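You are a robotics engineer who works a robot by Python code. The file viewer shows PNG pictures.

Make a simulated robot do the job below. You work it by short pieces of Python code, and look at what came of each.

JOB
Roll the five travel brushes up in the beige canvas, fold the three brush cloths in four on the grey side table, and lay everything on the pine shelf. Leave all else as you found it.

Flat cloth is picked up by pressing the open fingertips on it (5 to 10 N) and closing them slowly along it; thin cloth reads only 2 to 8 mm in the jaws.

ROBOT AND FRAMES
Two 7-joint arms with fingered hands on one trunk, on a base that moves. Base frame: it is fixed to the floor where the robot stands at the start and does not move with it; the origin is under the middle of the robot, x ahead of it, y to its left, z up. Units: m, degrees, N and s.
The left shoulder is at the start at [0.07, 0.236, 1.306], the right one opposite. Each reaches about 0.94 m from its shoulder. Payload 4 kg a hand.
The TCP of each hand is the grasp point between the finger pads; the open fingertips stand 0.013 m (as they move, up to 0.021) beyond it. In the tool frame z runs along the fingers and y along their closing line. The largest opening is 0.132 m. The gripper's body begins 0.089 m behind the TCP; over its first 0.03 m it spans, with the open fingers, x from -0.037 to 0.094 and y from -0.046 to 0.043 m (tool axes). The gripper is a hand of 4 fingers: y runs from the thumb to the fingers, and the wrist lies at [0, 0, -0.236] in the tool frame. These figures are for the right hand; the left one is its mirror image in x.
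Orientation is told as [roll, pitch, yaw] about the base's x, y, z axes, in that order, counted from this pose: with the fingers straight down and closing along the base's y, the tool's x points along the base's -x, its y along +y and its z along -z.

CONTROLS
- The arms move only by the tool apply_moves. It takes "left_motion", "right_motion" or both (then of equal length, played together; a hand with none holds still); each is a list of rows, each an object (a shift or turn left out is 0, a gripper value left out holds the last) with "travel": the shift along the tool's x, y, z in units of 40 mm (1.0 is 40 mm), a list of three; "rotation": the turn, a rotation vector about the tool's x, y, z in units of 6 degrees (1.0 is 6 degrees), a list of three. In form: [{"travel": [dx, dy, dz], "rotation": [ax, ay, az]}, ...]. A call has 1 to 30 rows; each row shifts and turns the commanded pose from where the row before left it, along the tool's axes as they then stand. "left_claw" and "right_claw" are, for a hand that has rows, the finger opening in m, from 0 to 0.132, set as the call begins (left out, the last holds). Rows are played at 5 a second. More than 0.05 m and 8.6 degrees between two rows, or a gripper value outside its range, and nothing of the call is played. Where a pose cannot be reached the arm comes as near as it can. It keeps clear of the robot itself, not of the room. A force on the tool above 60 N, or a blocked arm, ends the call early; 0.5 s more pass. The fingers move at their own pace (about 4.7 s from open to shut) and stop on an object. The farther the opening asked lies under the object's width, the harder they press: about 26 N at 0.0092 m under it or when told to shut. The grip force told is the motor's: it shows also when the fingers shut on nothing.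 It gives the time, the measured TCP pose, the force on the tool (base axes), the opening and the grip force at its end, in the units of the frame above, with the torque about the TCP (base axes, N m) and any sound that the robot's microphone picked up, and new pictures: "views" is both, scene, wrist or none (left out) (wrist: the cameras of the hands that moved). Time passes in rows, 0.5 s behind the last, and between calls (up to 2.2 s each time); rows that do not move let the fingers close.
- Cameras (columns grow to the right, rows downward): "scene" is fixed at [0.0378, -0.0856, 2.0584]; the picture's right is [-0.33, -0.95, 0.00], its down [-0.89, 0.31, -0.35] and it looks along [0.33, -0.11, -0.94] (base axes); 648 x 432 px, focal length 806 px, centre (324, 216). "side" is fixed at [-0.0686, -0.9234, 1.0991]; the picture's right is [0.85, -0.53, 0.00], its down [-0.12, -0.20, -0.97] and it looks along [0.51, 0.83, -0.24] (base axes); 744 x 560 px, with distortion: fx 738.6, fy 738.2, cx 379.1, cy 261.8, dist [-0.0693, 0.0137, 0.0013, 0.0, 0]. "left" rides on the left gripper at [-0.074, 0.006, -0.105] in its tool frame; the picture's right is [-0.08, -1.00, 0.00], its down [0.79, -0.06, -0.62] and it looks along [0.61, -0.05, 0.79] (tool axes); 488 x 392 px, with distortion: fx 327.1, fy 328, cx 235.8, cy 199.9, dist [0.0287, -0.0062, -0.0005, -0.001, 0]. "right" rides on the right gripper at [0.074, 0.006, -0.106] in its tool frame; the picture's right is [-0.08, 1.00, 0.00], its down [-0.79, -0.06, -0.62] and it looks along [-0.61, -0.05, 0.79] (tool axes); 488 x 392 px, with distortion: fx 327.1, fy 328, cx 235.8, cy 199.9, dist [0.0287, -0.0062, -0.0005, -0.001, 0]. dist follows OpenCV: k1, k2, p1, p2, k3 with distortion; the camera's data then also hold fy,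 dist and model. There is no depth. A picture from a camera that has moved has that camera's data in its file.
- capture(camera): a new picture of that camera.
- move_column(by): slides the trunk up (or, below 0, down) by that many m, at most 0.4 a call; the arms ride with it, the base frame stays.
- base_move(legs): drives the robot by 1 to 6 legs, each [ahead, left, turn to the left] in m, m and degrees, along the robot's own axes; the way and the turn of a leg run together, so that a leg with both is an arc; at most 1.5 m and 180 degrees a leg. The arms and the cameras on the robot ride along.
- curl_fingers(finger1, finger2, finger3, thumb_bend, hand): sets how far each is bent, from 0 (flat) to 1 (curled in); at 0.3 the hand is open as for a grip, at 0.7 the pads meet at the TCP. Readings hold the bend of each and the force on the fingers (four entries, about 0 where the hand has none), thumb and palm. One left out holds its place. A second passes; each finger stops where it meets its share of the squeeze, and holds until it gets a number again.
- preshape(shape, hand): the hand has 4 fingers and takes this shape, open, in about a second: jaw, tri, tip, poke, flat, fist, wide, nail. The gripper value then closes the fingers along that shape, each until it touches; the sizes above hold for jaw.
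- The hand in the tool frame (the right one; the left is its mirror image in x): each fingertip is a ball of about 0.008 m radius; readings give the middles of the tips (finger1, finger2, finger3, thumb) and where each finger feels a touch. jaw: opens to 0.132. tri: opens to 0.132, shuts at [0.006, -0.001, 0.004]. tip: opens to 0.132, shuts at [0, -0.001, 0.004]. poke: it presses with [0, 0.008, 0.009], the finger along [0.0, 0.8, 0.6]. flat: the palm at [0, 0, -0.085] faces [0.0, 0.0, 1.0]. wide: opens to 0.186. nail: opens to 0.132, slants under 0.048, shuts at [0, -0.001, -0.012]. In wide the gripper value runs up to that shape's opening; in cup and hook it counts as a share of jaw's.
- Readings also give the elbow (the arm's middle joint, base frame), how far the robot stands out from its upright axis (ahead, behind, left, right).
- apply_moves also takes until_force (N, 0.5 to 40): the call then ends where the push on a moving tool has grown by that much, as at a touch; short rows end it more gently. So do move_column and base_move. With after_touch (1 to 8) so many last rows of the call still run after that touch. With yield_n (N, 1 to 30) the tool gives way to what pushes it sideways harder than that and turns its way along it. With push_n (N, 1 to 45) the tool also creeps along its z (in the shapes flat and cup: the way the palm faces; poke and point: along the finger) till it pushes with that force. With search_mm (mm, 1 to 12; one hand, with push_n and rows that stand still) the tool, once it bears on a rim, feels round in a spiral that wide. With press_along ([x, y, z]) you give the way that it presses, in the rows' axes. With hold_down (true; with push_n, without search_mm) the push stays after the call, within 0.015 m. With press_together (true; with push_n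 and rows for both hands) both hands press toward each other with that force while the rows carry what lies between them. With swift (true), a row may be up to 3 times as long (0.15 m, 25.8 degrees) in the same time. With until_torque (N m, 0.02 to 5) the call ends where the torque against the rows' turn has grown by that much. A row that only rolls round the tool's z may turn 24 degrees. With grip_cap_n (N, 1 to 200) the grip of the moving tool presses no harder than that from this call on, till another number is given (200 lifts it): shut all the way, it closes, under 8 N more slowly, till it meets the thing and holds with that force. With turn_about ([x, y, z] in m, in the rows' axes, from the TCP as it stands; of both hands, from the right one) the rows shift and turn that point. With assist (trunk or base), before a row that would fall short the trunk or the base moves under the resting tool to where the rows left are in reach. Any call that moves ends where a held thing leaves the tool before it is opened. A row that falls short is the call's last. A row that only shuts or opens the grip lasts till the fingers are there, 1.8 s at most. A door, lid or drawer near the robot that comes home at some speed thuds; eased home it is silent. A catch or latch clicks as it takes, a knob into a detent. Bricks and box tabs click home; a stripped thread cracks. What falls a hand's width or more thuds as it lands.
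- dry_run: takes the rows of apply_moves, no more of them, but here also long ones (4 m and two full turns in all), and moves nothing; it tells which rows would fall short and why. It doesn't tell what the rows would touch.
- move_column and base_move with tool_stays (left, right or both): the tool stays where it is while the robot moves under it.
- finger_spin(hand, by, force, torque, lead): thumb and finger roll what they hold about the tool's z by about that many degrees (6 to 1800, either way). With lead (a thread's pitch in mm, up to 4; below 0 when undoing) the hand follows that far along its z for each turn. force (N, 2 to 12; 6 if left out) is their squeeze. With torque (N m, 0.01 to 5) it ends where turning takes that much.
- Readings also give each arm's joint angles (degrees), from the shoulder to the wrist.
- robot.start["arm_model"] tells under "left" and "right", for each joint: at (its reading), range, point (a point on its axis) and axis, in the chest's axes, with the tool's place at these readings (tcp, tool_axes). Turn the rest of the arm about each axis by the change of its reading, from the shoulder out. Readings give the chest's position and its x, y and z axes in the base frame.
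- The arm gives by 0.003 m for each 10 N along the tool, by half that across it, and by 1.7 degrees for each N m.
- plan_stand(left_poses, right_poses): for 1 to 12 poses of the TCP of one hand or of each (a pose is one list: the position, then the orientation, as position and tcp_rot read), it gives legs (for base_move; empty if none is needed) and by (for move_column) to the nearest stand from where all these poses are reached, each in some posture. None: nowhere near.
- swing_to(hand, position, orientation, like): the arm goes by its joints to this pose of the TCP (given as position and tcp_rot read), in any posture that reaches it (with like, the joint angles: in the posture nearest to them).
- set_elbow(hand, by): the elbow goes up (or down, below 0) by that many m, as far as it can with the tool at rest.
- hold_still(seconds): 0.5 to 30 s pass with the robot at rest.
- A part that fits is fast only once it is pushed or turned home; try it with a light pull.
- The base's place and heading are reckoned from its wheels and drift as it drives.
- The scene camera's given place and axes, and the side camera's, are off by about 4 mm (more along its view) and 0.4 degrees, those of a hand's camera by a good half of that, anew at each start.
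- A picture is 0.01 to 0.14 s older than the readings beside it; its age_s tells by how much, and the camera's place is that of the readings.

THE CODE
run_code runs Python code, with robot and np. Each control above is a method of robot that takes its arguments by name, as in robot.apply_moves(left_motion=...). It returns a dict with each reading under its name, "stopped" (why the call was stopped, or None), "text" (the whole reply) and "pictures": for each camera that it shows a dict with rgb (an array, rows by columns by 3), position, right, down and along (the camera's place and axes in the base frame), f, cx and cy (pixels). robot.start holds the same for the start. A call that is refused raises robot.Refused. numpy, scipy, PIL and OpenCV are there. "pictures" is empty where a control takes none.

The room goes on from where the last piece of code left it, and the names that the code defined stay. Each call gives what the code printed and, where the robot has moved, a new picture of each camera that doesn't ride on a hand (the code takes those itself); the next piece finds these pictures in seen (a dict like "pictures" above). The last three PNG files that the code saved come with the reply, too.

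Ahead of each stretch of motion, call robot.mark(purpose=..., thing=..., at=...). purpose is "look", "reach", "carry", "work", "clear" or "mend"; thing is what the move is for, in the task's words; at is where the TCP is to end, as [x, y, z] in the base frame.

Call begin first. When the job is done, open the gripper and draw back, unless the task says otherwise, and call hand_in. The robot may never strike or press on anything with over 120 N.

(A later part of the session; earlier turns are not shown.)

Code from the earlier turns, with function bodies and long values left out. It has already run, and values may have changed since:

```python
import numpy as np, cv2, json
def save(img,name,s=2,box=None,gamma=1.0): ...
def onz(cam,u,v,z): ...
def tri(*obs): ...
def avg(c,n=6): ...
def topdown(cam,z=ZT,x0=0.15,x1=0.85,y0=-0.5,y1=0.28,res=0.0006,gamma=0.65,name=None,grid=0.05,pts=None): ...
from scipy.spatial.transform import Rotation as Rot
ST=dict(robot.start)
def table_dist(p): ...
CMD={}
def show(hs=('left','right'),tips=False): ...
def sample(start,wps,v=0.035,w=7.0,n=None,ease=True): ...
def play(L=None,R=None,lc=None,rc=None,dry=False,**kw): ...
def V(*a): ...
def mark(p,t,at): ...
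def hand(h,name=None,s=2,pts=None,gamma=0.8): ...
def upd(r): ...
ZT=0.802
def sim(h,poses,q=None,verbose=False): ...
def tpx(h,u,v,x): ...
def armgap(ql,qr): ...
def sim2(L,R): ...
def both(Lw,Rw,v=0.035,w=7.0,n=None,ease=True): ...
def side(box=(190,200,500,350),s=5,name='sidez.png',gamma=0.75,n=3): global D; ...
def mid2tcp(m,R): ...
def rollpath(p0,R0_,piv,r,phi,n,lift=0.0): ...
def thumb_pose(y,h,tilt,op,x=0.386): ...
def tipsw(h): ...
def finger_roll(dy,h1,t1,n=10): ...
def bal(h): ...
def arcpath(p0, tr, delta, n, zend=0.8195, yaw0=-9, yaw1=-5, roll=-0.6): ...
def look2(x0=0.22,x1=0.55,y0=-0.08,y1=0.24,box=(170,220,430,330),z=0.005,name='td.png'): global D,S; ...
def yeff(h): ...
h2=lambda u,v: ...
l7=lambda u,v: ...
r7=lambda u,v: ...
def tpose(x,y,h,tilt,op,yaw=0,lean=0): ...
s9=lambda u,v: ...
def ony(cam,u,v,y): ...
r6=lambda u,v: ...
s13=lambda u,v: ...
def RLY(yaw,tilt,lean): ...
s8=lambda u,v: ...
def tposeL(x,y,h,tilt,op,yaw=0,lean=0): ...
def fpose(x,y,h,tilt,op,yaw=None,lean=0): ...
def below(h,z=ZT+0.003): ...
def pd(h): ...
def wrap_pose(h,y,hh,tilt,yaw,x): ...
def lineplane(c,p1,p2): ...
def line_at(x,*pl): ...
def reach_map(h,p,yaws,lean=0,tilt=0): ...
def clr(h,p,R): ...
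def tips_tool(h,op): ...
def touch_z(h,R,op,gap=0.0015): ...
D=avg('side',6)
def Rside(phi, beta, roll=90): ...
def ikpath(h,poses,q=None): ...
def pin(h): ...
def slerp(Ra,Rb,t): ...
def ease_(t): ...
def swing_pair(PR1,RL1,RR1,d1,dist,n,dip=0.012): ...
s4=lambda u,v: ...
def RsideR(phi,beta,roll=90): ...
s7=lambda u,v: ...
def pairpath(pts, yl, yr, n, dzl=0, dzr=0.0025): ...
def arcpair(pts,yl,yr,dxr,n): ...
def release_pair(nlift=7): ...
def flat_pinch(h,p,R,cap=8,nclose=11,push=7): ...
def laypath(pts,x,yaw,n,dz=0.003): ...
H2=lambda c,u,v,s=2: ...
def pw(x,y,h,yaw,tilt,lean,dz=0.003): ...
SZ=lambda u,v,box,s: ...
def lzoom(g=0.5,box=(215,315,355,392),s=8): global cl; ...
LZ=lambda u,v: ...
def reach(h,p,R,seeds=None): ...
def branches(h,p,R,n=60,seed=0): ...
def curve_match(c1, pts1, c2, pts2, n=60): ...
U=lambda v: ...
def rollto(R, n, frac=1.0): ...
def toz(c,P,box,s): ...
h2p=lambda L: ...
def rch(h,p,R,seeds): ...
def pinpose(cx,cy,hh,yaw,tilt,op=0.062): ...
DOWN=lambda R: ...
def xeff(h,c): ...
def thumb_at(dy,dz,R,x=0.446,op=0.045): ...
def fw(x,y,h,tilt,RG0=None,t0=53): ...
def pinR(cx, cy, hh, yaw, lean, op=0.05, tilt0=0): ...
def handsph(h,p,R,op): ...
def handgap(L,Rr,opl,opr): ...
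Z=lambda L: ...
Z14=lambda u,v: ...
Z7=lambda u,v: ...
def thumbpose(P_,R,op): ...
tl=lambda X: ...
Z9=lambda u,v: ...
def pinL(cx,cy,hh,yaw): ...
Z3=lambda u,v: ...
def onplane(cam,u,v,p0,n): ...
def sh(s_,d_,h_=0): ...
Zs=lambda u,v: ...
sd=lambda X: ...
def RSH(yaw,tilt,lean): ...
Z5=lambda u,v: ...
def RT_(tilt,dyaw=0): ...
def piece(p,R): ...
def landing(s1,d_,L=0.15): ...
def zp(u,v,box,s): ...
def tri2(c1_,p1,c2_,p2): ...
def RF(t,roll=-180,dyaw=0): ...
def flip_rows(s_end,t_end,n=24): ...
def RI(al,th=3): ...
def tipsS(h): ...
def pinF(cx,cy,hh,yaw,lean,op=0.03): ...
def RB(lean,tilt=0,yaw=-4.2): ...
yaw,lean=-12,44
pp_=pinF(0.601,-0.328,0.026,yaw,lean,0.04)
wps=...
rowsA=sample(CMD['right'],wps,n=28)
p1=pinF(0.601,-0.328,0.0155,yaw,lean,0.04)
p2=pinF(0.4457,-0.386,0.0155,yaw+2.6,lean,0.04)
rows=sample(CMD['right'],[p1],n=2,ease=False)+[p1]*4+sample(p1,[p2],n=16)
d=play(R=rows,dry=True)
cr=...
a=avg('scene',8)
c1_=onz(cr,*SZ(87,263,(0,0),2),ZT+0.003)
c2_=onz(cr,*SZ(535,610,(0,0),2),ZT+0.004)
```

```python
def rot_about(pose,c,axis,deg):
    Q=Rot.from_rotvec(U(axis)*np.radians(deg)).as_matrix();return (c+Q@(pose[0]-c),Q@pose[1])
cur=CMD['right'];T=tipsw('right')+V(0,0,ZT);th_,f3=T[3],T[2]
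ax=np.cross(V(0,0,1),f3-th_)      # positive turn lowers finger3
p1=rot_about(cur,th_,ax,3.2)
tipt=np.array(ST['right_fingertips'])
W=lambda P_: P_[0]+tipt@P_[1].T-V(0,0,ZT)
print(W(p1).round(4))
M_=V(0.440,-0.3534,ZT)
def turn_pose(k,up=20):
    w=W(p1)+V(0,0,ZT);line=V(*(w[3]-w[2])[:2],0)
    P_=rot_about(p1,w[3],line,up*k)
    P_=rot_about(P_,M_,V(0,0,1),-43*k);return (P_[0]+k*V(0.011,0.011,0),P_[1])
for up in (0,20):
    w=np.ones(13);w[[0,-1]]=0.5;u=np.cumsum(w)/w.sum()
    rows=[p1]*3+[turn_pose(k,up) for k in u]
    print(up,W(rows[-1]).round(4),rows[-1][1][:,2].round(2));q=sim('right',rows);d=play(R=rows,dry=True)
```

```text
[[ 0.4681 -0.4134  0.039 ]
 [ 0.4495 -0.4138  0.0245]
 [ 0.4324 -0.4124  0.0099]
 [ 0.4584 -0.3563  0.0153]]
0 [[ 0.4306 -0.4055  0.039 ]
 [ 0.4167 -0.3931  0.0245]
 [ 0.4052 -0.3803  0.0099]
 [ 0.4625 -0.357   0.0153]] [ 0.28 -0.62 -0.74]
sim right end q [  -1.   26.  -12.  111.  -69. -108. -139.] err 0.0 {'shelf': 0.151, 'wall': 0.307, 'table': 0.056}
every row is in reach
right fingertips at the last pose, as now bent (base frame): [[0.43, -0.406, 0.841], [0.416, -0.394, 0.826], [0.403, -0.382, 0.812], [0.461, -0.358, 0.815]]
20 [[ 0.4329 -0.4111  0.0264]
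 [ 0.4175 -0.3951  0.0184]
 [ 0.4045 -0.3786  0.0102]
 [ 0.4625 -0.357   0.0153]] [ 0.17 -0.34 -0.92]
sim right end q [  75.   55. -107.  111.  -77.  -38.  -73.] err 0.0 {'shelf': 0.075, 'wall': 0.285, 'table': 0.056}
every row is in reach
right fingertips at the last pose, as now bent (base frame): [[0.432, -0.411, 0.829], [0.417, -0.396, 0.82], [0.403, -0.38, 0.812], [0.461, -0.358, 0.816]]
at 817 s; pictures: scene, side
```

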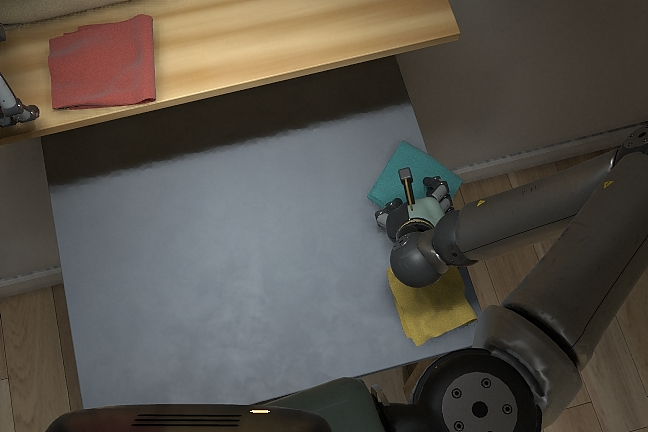

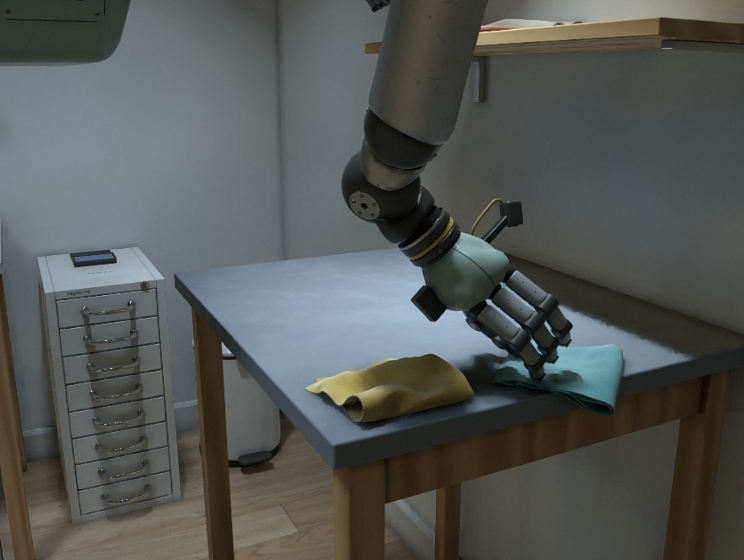

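```python
print('tq before',ST['right_wrist_torque'],ST['right_force'])
mark('mend','teal brush cloth',turn_pose(1)[0])
rows=[p1]*3+[turn_pose(k,20) for k in (0.04,0.12,0.2,0.28,0.36,0.43,0.47)]
r=play(R=rows,push_n=4.5,press_along=DOWN(rows[5][1]))
show(('right',),True);print(tipsw('right').round(4));print(W(rows[-1]).round(4));print('tq',ST['right_wrist_torque'])
cr=hand('right','r.png',s=2,gamma=0.7)
side((380,270,680,440),4)
```

```text
tq before [0.21, -0.07, 0.05] [0.7, 0.5, 4.6]
t 819.1 stopped None chest z 1.306
right [0.4449, -0.3833, 0.8254] [11.6, 31.1, 158.5] F [1.2, -0.6, 4.9] open 0.039 grip 0.0 ff [0.0, 0.0, 0.0, 0.1, 0.0, 0.0] q [72.5, 59.5, -111.5, 118.2, -67.6, -57.2, -96.5] cmd-meas [0. 0. 0.] {'shelf': 0.126, 'wall': 0.295, 'table': 0.07}
   tips [[0.0233, 0.0283, 0.0058], [-0.0003, 0.0287, 0.0051], [-0.0228, 0.0281, 0.0062], [0.001, -0.0296, 0.0044]] bend [0.58, 0.58, 0.58, 0.58]
[[ 0.4529 -0.4175  0.0354]
 [ 0.4336 -0.4102  0.0239]
 [ 0.4164 -0.403   0.0113]
 [ 0.4609 -0.3594  0.0151]]
[[ 0.4532 -0.4167  0.0334]
 [ 0.4341 -0.4091  0.0217]
 [ 0.417  -0.4003  0.0099]
 [ 0.4614 -0.3573  0.0153]]
tq [-0.07, 0.06, 0.07]
at 819 s; pictures: scene, side, r.png, sidez.png
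```

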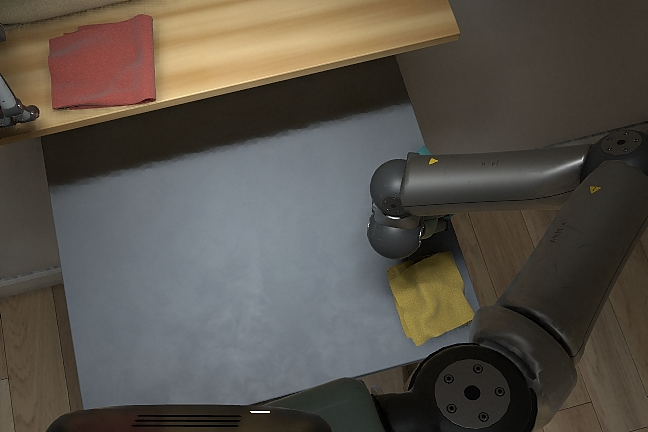

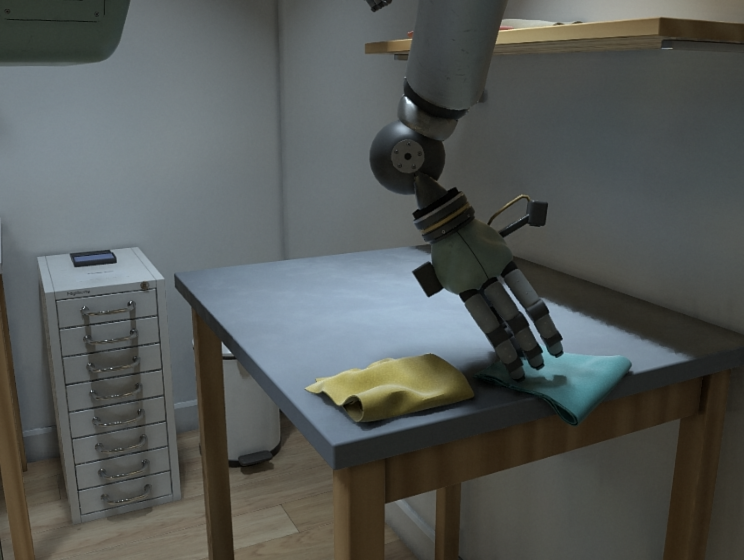

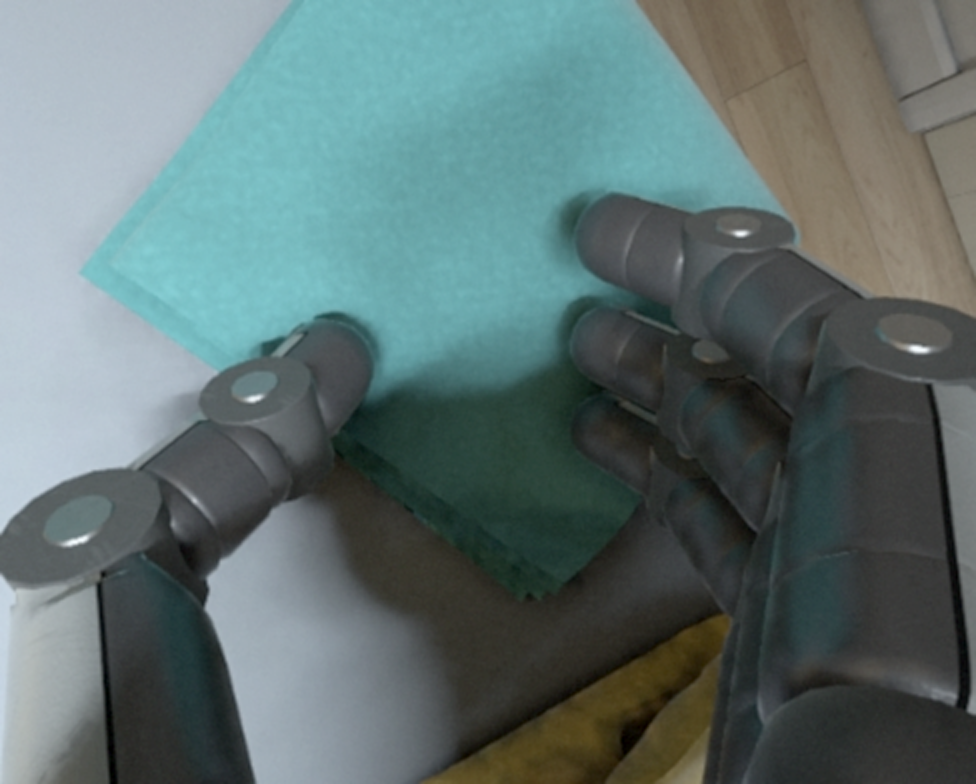

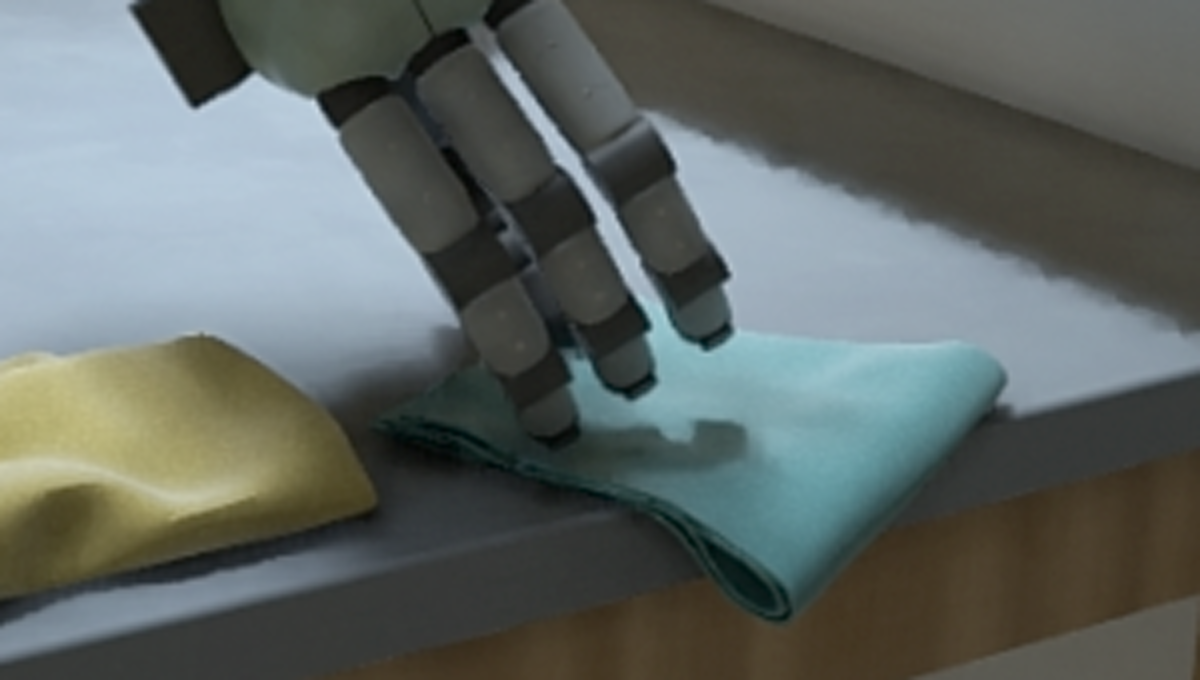

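```python
cur=CMD['right'];off=cur[0]-turn_pose(0.47,20)[0];off[:2]=0
def tp2(k):
    P_=turn_pose(k,20);w=W(P_)+V(0,0,ZT)
    P_=rot_about(P_,(w[2]+w[3])/2,np.cross(V(0,0,1),w[2]-w[3]),-1.3);return (P_[0]+off,P_[1])
rows=[tp2(k) for k in (0.50,0.57,0.65,0.73,0.81,0.89,0.96,1.0)]
r=play(R=rows,push_n=4.5,press_along=DOWN(rows[4][1]))
show(('right',),True);print(tipsw('right').round(4));print('tq',ST['right_wrist_torque'])
cr=hand('right','r.png',s=2,gamma=0.7)
side((380,270,680,440),4)
```

```text
t 821.4 stopped None chest z 1.306
right [0.4383, -0.3748, 0.824] [7.6, 21.0, 133.3] F [-0.1, -0.7, 3.3] open 0.0402 grip 0.1 ff [0.0, 0.0, 0.1, 0.0, 0.0, 0.1] q [72.7, 54.6, -104.1, 110.7, -80.6, -37.8, -71.7] cmd-meas [0. 0. 0.] {'shelf': 0.072, 'wall': 0.286, 'table': 0.078}
   tips [[0.0233, 0.0283, 0.0058], [-0.0003, 0.0287, 0.0051], [-0.023, 0.028, 0.0047], [0.001, -0.0296, 0.0044]] bend [0.58, 0.58, 0.58, 0.57]
[[ 0.4327 -0.4109  0.0285]
 [ 0.4172 -0.3949  0.0207]
 [ 0.4032 -0.3789  0.0129]
 [ 0.4619 -0.3579  0.0146]]
tq [0.05, 0.05, 0.08]
at 821 s; pictures: scene, side, r.png, sidez.png
```

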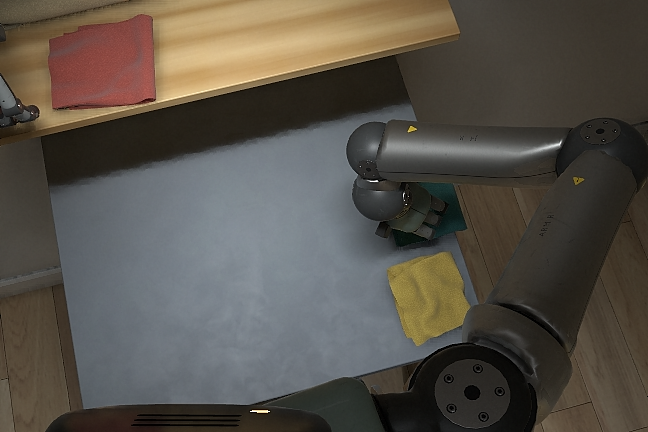

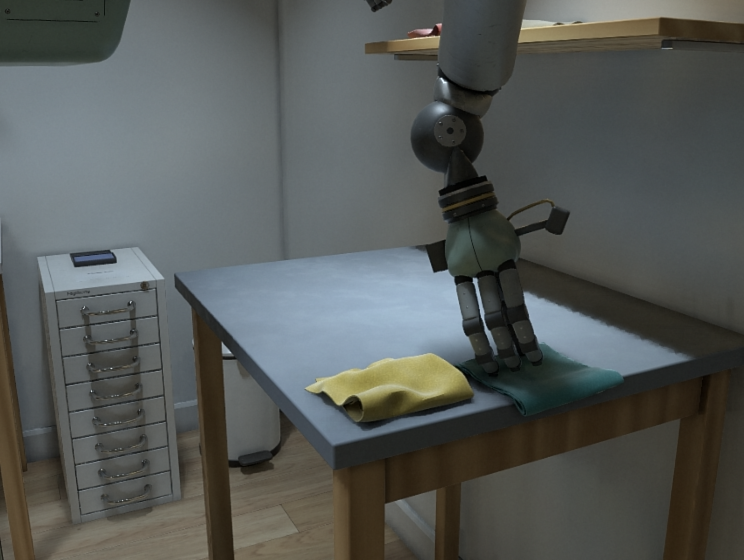

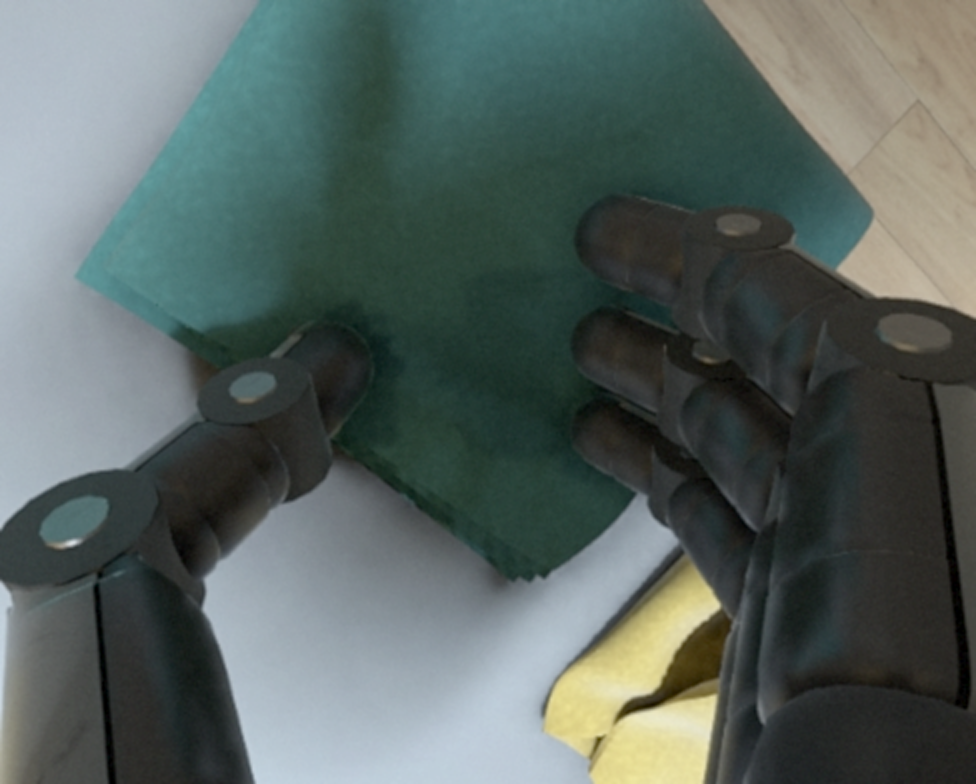

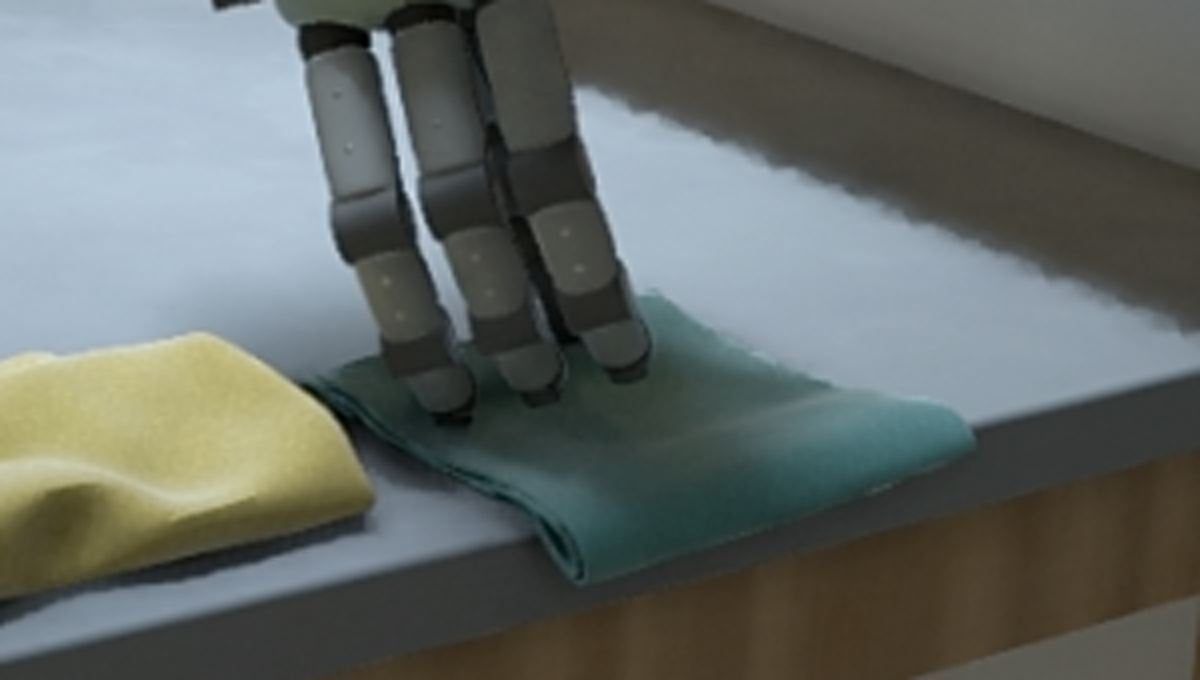

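```python
a=avg('scene',8);bs=(380,160,490,260);save(a['rgb'],'s.png',8,bs,0.55)
print('near',tri((D,*SZ(580,572,(380,270),4)),(cr,*SZ(872,213,(0,0),2))))
c1_=onz(cr,*SZ(77,274,(0,0),2),ZT+0.003);c2_=onz(cr,*SZ(520,580,(0,0),2),ZT+0.004)
print(c1_,c2_,np.degrees(np.arctan2(*(c1_-c2_)[[1,0]])),np.linalg.norm(c1_-c2_))
print('edge side',[onz(D,*SZ(*p,(380,270),4),ZT).round(4) for p in ((0,665),(500,543),(1000,421))])
for y in (-0.455,-0.46,-0.465): print(y,ony(D,*SZ(582,583,(380,270),4),y).round(4),ony(D,*SZ(780,520,(380,270),4),y-0.004).round(4),ony(D,*SZ(973,445,(380,270),4),y-0.008).round(4))
```

```text
near (array([ 0.3788, -0.4548,  0.8004]), [0.0022, 0.0022])
[ 0.51028635 -0.34061954  0.805     ] [ 0.39039708 -0.33469065  0.806     ] -2.8311461197416685 0.12003994810622153
edge side [array([ 0.2391, -0.4272,  0.802 ]), array([ 0.3725, -0.4371,  0.802 ]), array([ 0.534 , -0.4503,  0.802 ])]
-0.455 [ 0.3825 -0.455  -0.0057] [ 0.4435 -0.459  -0.0029] [ 0.5081 -0.463   0.0036]
-0.46 [ 0.3777 -0.46   -0.0024] [ 4.38e-01 -4.64e-01  3.00e-04] [ 0.5018 -0.468   0.0068]
-0.465 [ 0.3728 -0.465   0.0008] [ 0.4325 -0.469   0.0036] [ 0.4955 -0.473   0.01  ]
at 821 s; pictures: s.png
```

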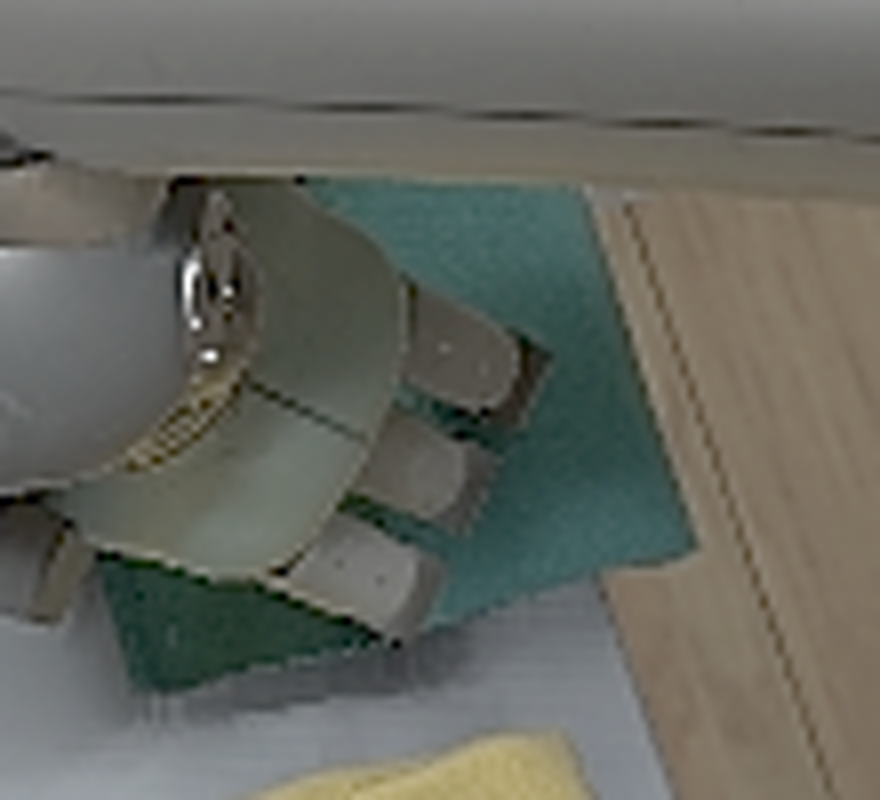

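```python
YE2=-0.439
def finger_at(dy,dz,R,x=0.442,op=0.04,ye=None):
    t=V(0,op/2+0.008,0.005);return (V(x,(YE2 if ye is None else ye)+dy,ZT+dz)-R@t,R)
RG2=RF(62)
cur=CMD['right'];c2p=(cur[0]+V(-0.0005,-0.007,0),cur[1])
pre=finger_at(-0.052,-0.020,RG2,x=0.438)
wps=[(c2p[0]+V(0,-0.005,0.025),c2p[1]),(V(0.438,-0.445,0.872),slerp(c2p[1],RG2,0.45)),(V(0.438,-0.485,0.850),slerp(c2p[1],RG2,0.85)),pre]
rows=sample(cur,[c2p],n=3,ease=False)+sample(c2p,wps,n=20)
q=sim('right',rows)
print(min(min(table_dist(handsph('right',p,R,0.04)[:,:3])-handsph('right',p,R,0.04)[:,3]) for p,R in rows[6:]))
d=play(R=rows,dry=True)
print(pre[0],[np.round(p,3) for p,R in rows[3::3]])
```

```text
sim right end q [  53.   54. -114.   29.  -22.   92. -165.] err 0.0 {'shelf': 0.068, 'wall': 0.228, 'table': 0.076}
0.029604815787236328
every row is in reach
right fingertips at the last pose, as now bent (base frame): [[0.461, -0.493, 0.781], [0.438, -0.491, 0.781], [0.415, -0.489, 0.781], [0.44, -0.465, 0.833]]
[ 0.4386394  -0.48229298  0.80906989] [array([ 0.438, -0.384,  0.835]), array([ 0.438, -0.402,  0.861]), array([ 0.438, -0.426,  0.87 ]), array([ 0.438, -0.447,  0.872]), array([ 0.438, -0.47 ,  0.867]), array([ 0.438, -0.484,  0.854]), array([ 0.438, -0.483,  0.818])]
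at 821 s; pictures: scene, side
```

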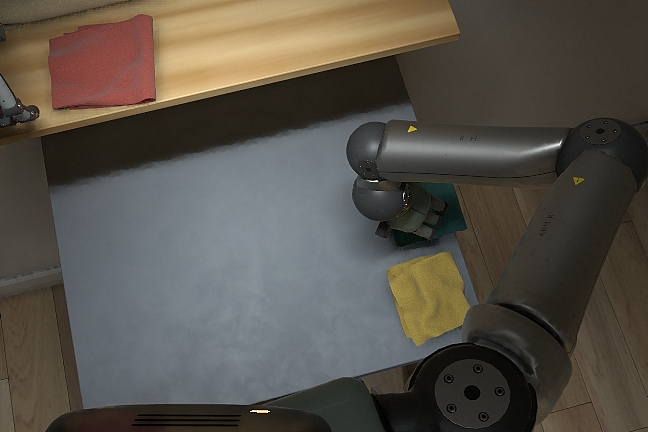

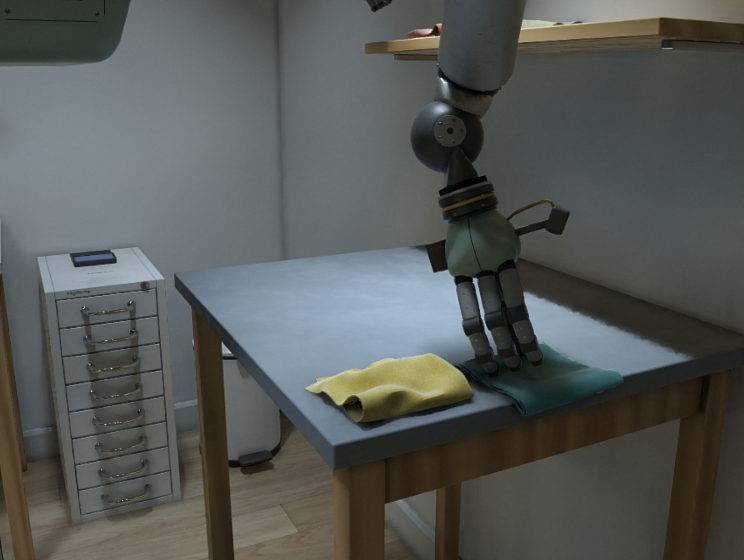

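```python
mark('reach','teal brush cloth',pre[0])
r=play(R=rows)
show(('right',),True);print(tipsw('right').round(4))
cr=hand('right','r.png',s=2,gamma=0.7)
side((420,290,720,460),4)
a=avg('scene',8);bs=(360,160,510,260);save(a['rgb'],'s.png',7,bs,0.55)
```

```text
t 827.1 stopped None chest z 1.3044
right [0.4393, -0.4823, 0.8086] [-62.0, 0.0, 175.8] F [-0.1, 0.0, 0.0] open 0.0399 grip 0.1 ff [0.1, 0.1, 0.0, 0.1, 0.0, 0.1] q [54.0, 58.3, -114.3, 36.6, -10.1, 88.5, -153.5] cmd-meas [-0.7  0.   0.5] {'shelf': 0.224, 'wall': 0.23, 'table': 0.105}
   tips [[0.0233, 0.0283, 0.0058], [-0.0003, 0.0287, 0.0051], [-0.023, 0.028, 0.0047], [-0.0001, -0.0293, 0.0023]] bend [0.58, 0.58, 0.58, 0.58]
[[ 0.4619 -0.4921 -0.0211]
 [ 0.4383 -0.4912 -0.0211]
 [ 0.4157 -0.4896 -0.0203]
 [ 0.4404 -0.4665  0.0314]]
at 827 s; pictures: scene, side, r.png, sidez.png, s.png
```

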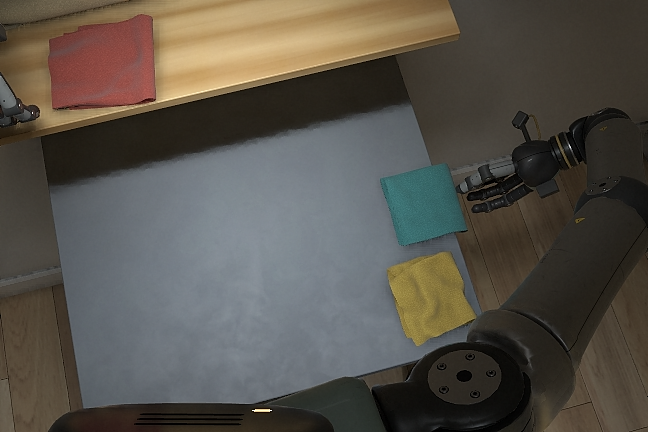

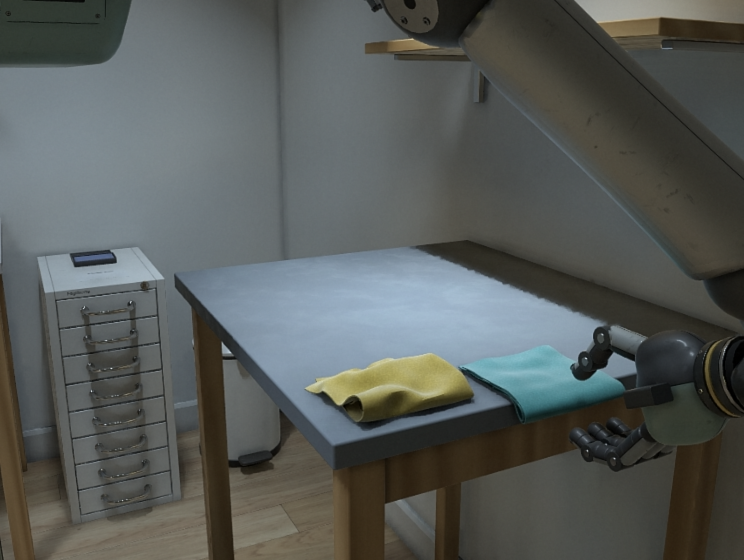

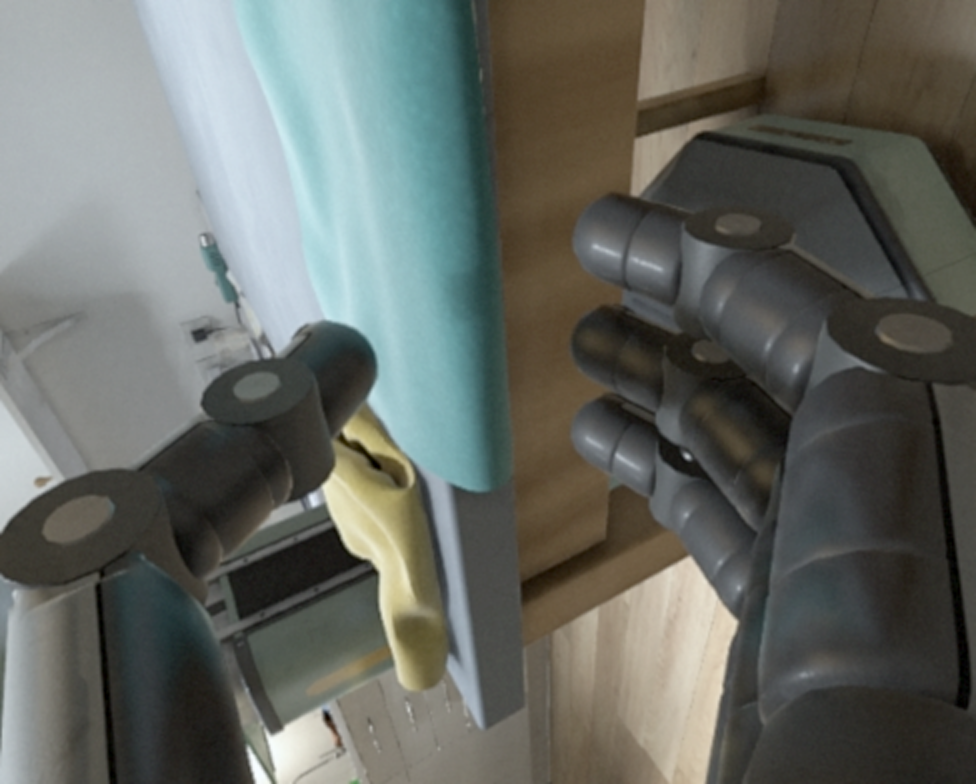

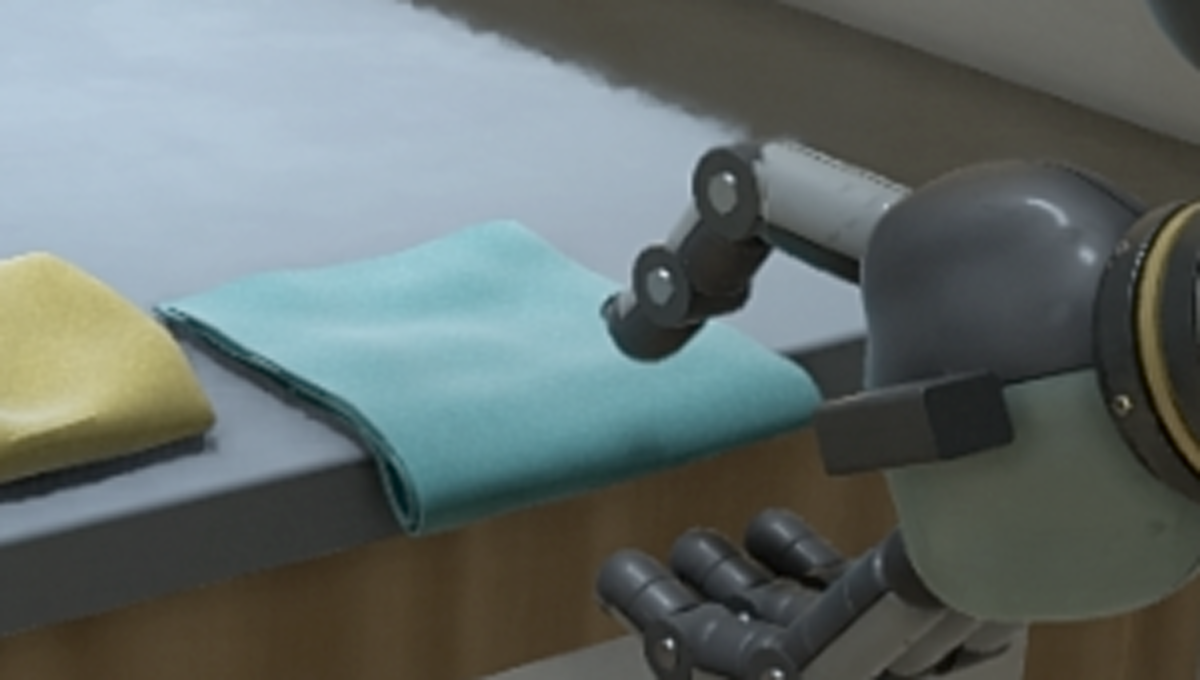

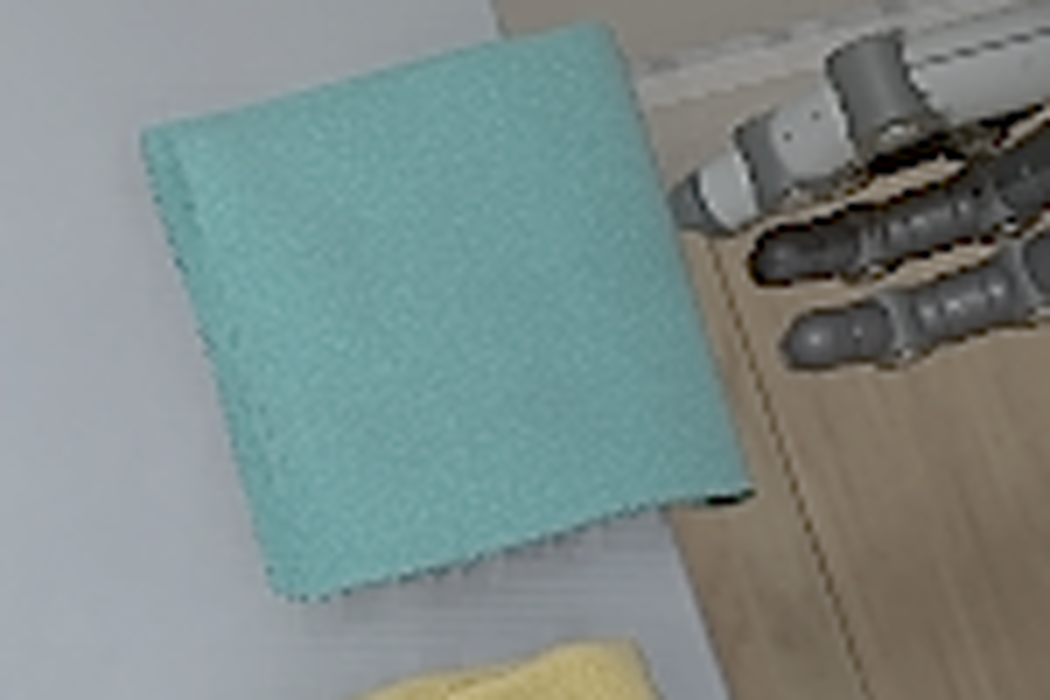

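```python
T=tipsw('right')+V(0,0,ZT)
for nm,ps,pd,i in (('f2',(778,257),(702,557),1),('f3',(812,340),(628,578),2),('th',(700,208),(645,328),3)):
    X,e=tri((a,*SZ(*ps,bs,7)),(D,*SZ(*pd,(420,290),4)));print(nm,X,e,'minus told',(X-T[i]).round(4))
print('near fold corner',tri((a,*SZ(748,494,bs,7)),(D,*SZ(415,528,(420,290),4))))
print('far fold corner',tri((a,*SZ(607,27,bs,7)),(D,*SZ(820,405,(420,290),4))))
print('edge/near side',tri((a,*SZ(663,517,bs,7)),(D,*SZ(368,458,(420,290),4))))
print('far open corner',tri((a,*SZ(141,132,bs,7)),(D,*SZ(512,221,(420,290),4))))
print('edge rcam',[onz(cr,*SZ(*p,(0,0),2),ZT).round(4) for p in ((455,492),(481,728))])
print('edge scene',[onz(a,*SZ(*p,bs,7),ZT).round(4) for p in ((663,517),(500,35))])
```

```text
f2 [ 0.4408 -0.4893  0.7811] [0.0003, 0.0003] minus told [0.0025 0.0019 0.0002]
f3 [ 0.4175 -0.4882  0.7817] [0.0001, 0.0001] minus told [ 0.0018  0.0014 -0.    ]
th [ 0.444  -0.4623  0.8289] [0.0013, 0.0013] minus told [ 0.0036  0.0042 -0.0045]
near fold corner (array([ 0.3824, -0.455 ,  0.7904]), [0.0014, 0.0014])
far fold corner (array([ 0.5054, -0.4681,  0.797 ]), [0.0003, 0.0003])
edge/near side (array([ 0.3836, -0.433 ,  0.7986]), [0.0012, 0.0012])
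far open corner (array([ 0.5128, -0.3487,  0.8079]), [0.0009, 0.0009])
edge rcam [array([ 0.3703, -0.4423,  0.802 ]), array([ 0.2115, -0.4244,  0.802 ])]
edge scene [array([ 0.3817, -0.4313,  0.802 ]), array([ 0.5097, -0.4409,  0.802 ])]
at 827 s; pictures: none, as the robot has not moved
```

```python
x_=0.4415
fin=finger_at(-0.0145,-0.003,RG2,x=x_,op=0.012)
mark('reach','teal brush cloth',fin[0])
wps=[finger_at(-0.034,-0.0245,RG2,x=x_-0.001),finger_at(-0.019,-0.0235,RG2,x=x_),finger_at(-0.0148,-0.016,RG2,x=x_),finger_at(-0.0148,-0.009,RG2,x=x_)]
rows=sample(CMD['right'],wps,n=8)
r=play(R=rows)
show(('right',));print(tipsw('right').round(4))
hand('right','r0.png',s=2,gamma=0.7)
if not r['stopped'] and np.linalg.norm(ST['right_force'])<3:
    rows=sample(CMD['right'],[fin],n=4,ease=False)
    r=play(R=rows+[fin],rc=0.0125,grip_cap_n=8)
    show(('right',),True);print(tipsw('right').round(4))
    cr=hand('right','r.png',s=2,gamma=0.7)
    side((420,290,720,460),4)
```

```text
t 829.0 stopped None chest z 1.3044
right [0.4427, -0.4451, 0.819] [-61.9, 0.0, 175.8] F [0.0, -0.1, -0.3] open 0.0399 grip 0.0 ff [0.1, 0.0, 0.0, 0.0, 0.1, 0.1] q [60.2, 63.5, -116.8, 51.9, -11.9, 78.9, -152.9] cmd-meas [-0.6  0.   1.1] {'shelf': 0.217, 'wall': 0.229, 'table': 0.078}
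[[ 0.4653 -0.455  -0.0107]
 [ 0.4417 -0.4541 -0.0107]
 [ 0.4191 -0.4524 -0.0099]
 [ 0.4438 -0.4293  0.0418]]
t 830.5 stopped None chest z 1.3044
right [0.4425, -0.4509, 0.8129] [-62.0, 0.0, 175.8] F [0.0, -0.1, -0.4] open 0.0135 grip 0.0 ff [0.0, 0.0, 0.0, 0.0, 0.0, 0.1] q [58.3, 62.1, -116.0, 48.7, -11.1, 80.6, -152.8] cmd-meas [-0.8 -0.4  0.8] {'shelf': 0.219, 'wall': 0.23, 'table': 0.079}
   tips [[0.0228, 0.0139, 0.0046], [-0.0002, 0.0138, 0.0053], [-0.0229, 0.0137, 0.0055], [-0.0002, -0.0156, 0.0025]] bend [0.66, 0.66, 0.66, 0.66]
[[ 0.4651 -0.455  -0.0035]
 [ 0.4422 -0.4527 -0.0038]
 [ 0.4195 -0.4508 -0.0038]
 [ 0.443  -0.4414  0.0235]]
at 830 s; pictures: scene, side, r0.png, r.png, sidez.png
```

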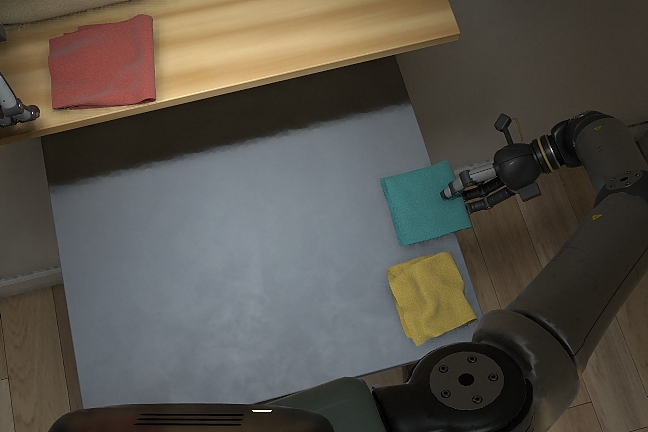

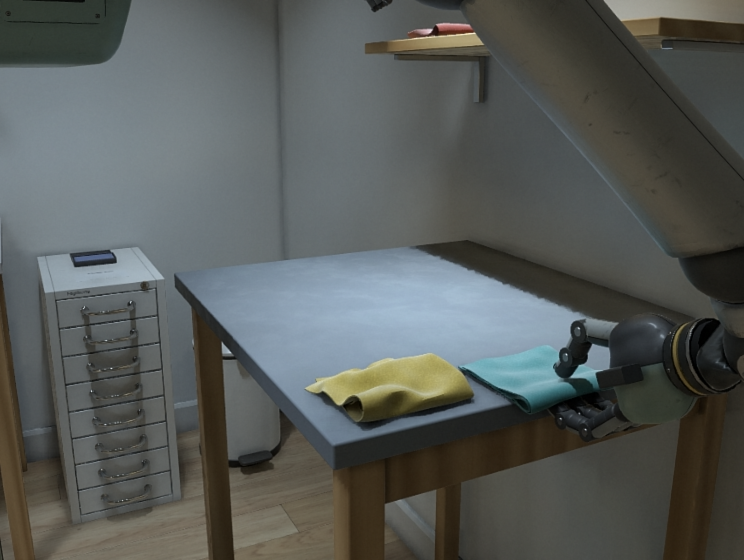

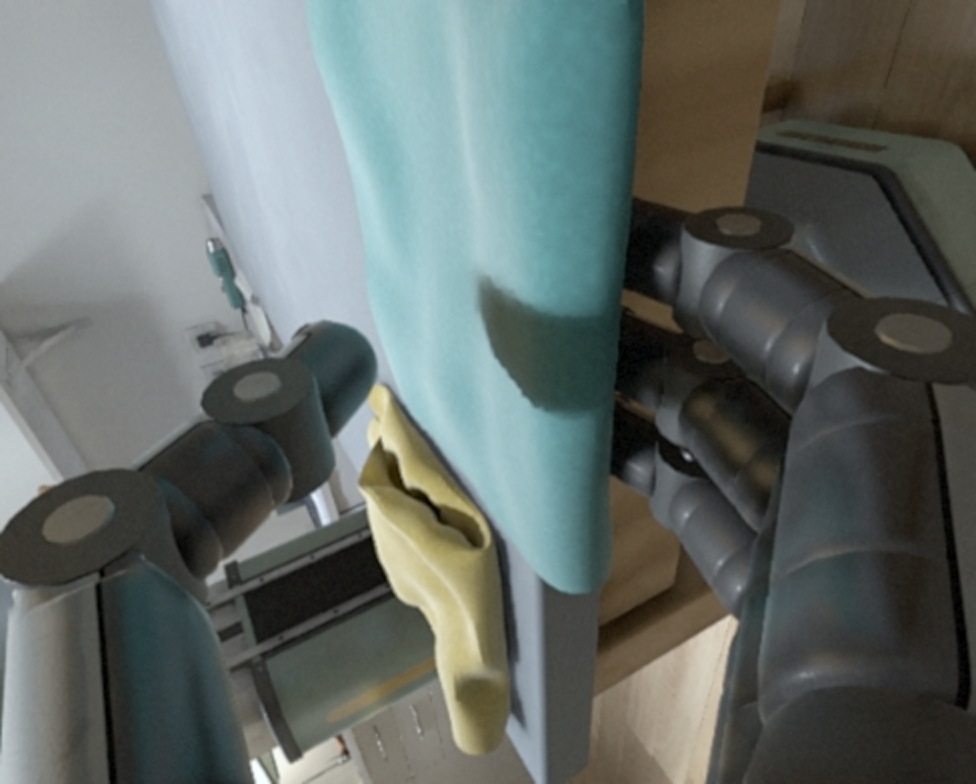

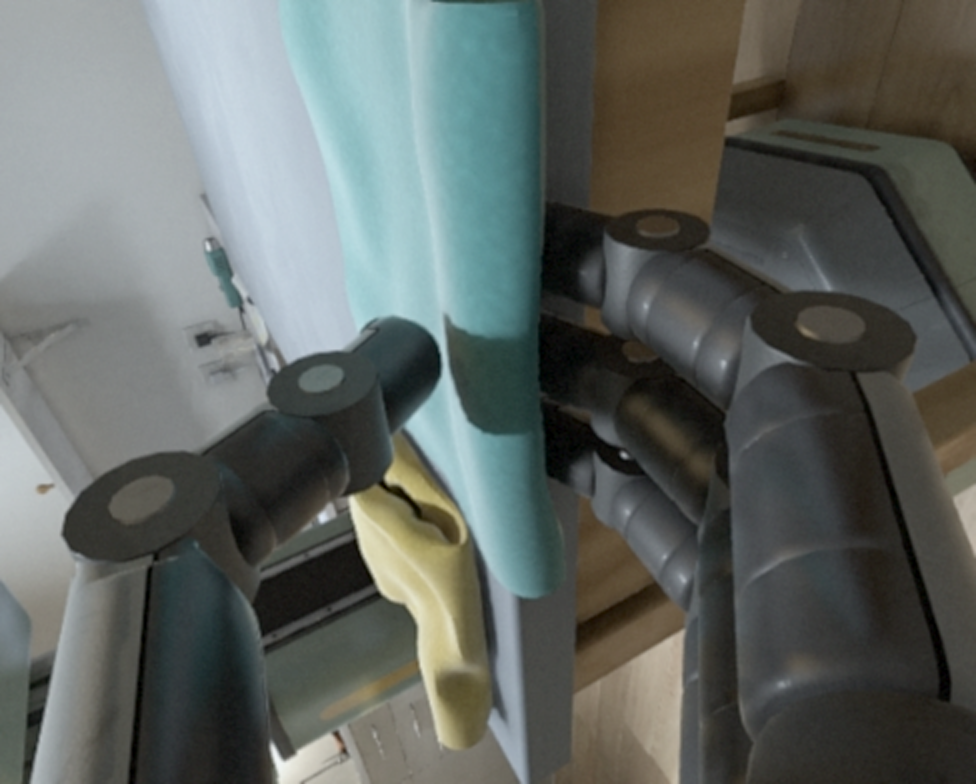

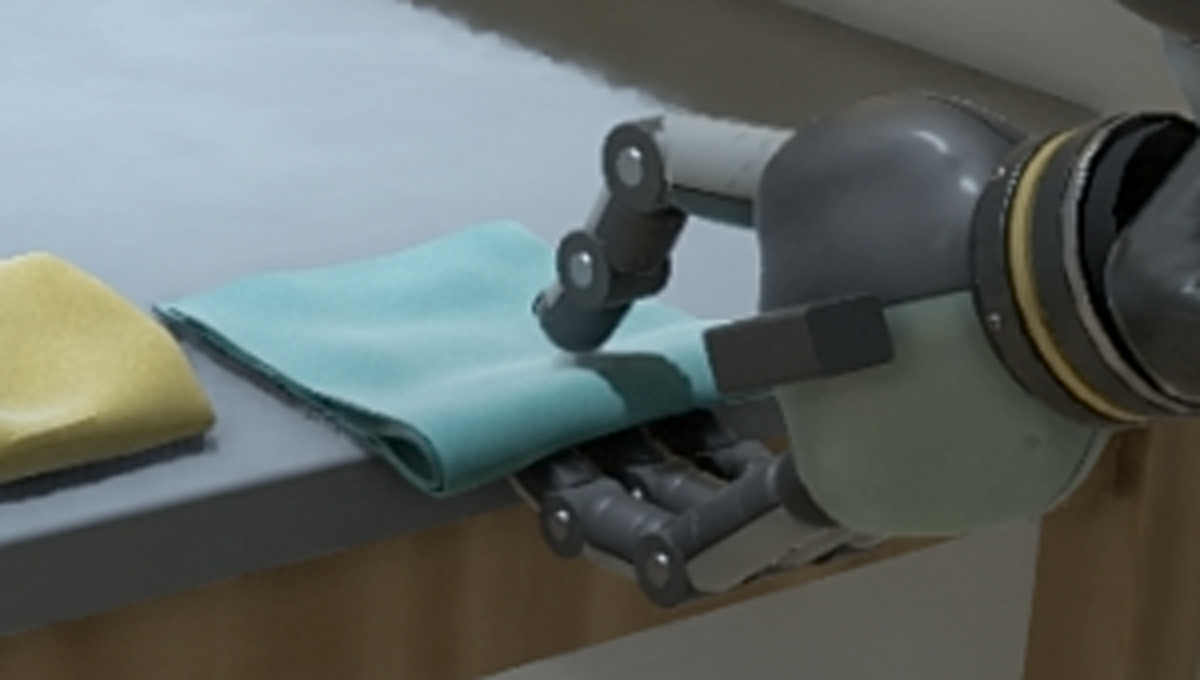

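```python
r=upd(robot.curl_fingers(finger1=0.70,finger2=0.72,finger3=0.70,thumb_bend=0.72,hand='right'))
show(('right',),True);print(tipsw('right').round(4))
cr=hand('right','r.png',s=2,gamma=0.7)
side((420,290,720,460),4)
a=avg('scene',8);bs=(360,150,510,260);save(a['rgb'],'s.png',7,bs,0.55)
```

```text
t 831.6 stopped None chest z 1.3044
right [0.4425, -0.451, 0.813] [-62.0, 0.0, 175.8] F [-0.2, 0.0, -0.4] open 0.0141 grip 0.2 ff [0.0, 0.1, 0.1, 0.1, 0.0, 0.0] q [58.4, 62.1, -116.0, 48.7, -11.1, 80.6, -152.8] cmd-meas [-0.8 -0.3  0.7] {'shelf': 0.219, 'wall': 0.229, 'table': 0.079}
   tips [[0.0228, 0.008, 0.0053], [-0.0002, 0.0096, 0.0049], [-0.0235, 0.0081, 0.0062], [-0.0003, -0.0092, 0.0028]] bend [0.7, 0.69, 0.7, 0.7]
[[ 4.653e-01 -4.517e-01  1.400e-03]
 [ 4.423e-01 -4.512e-01  2.000e-04]
 [ 4.192e-01 -4.476e-01  9.000e-04]
 [ 4.427e-01 -4.442e-01  1.780e-02]]
at 832 s; pictures: scene, side, r.png, sidez.png, s.png
```

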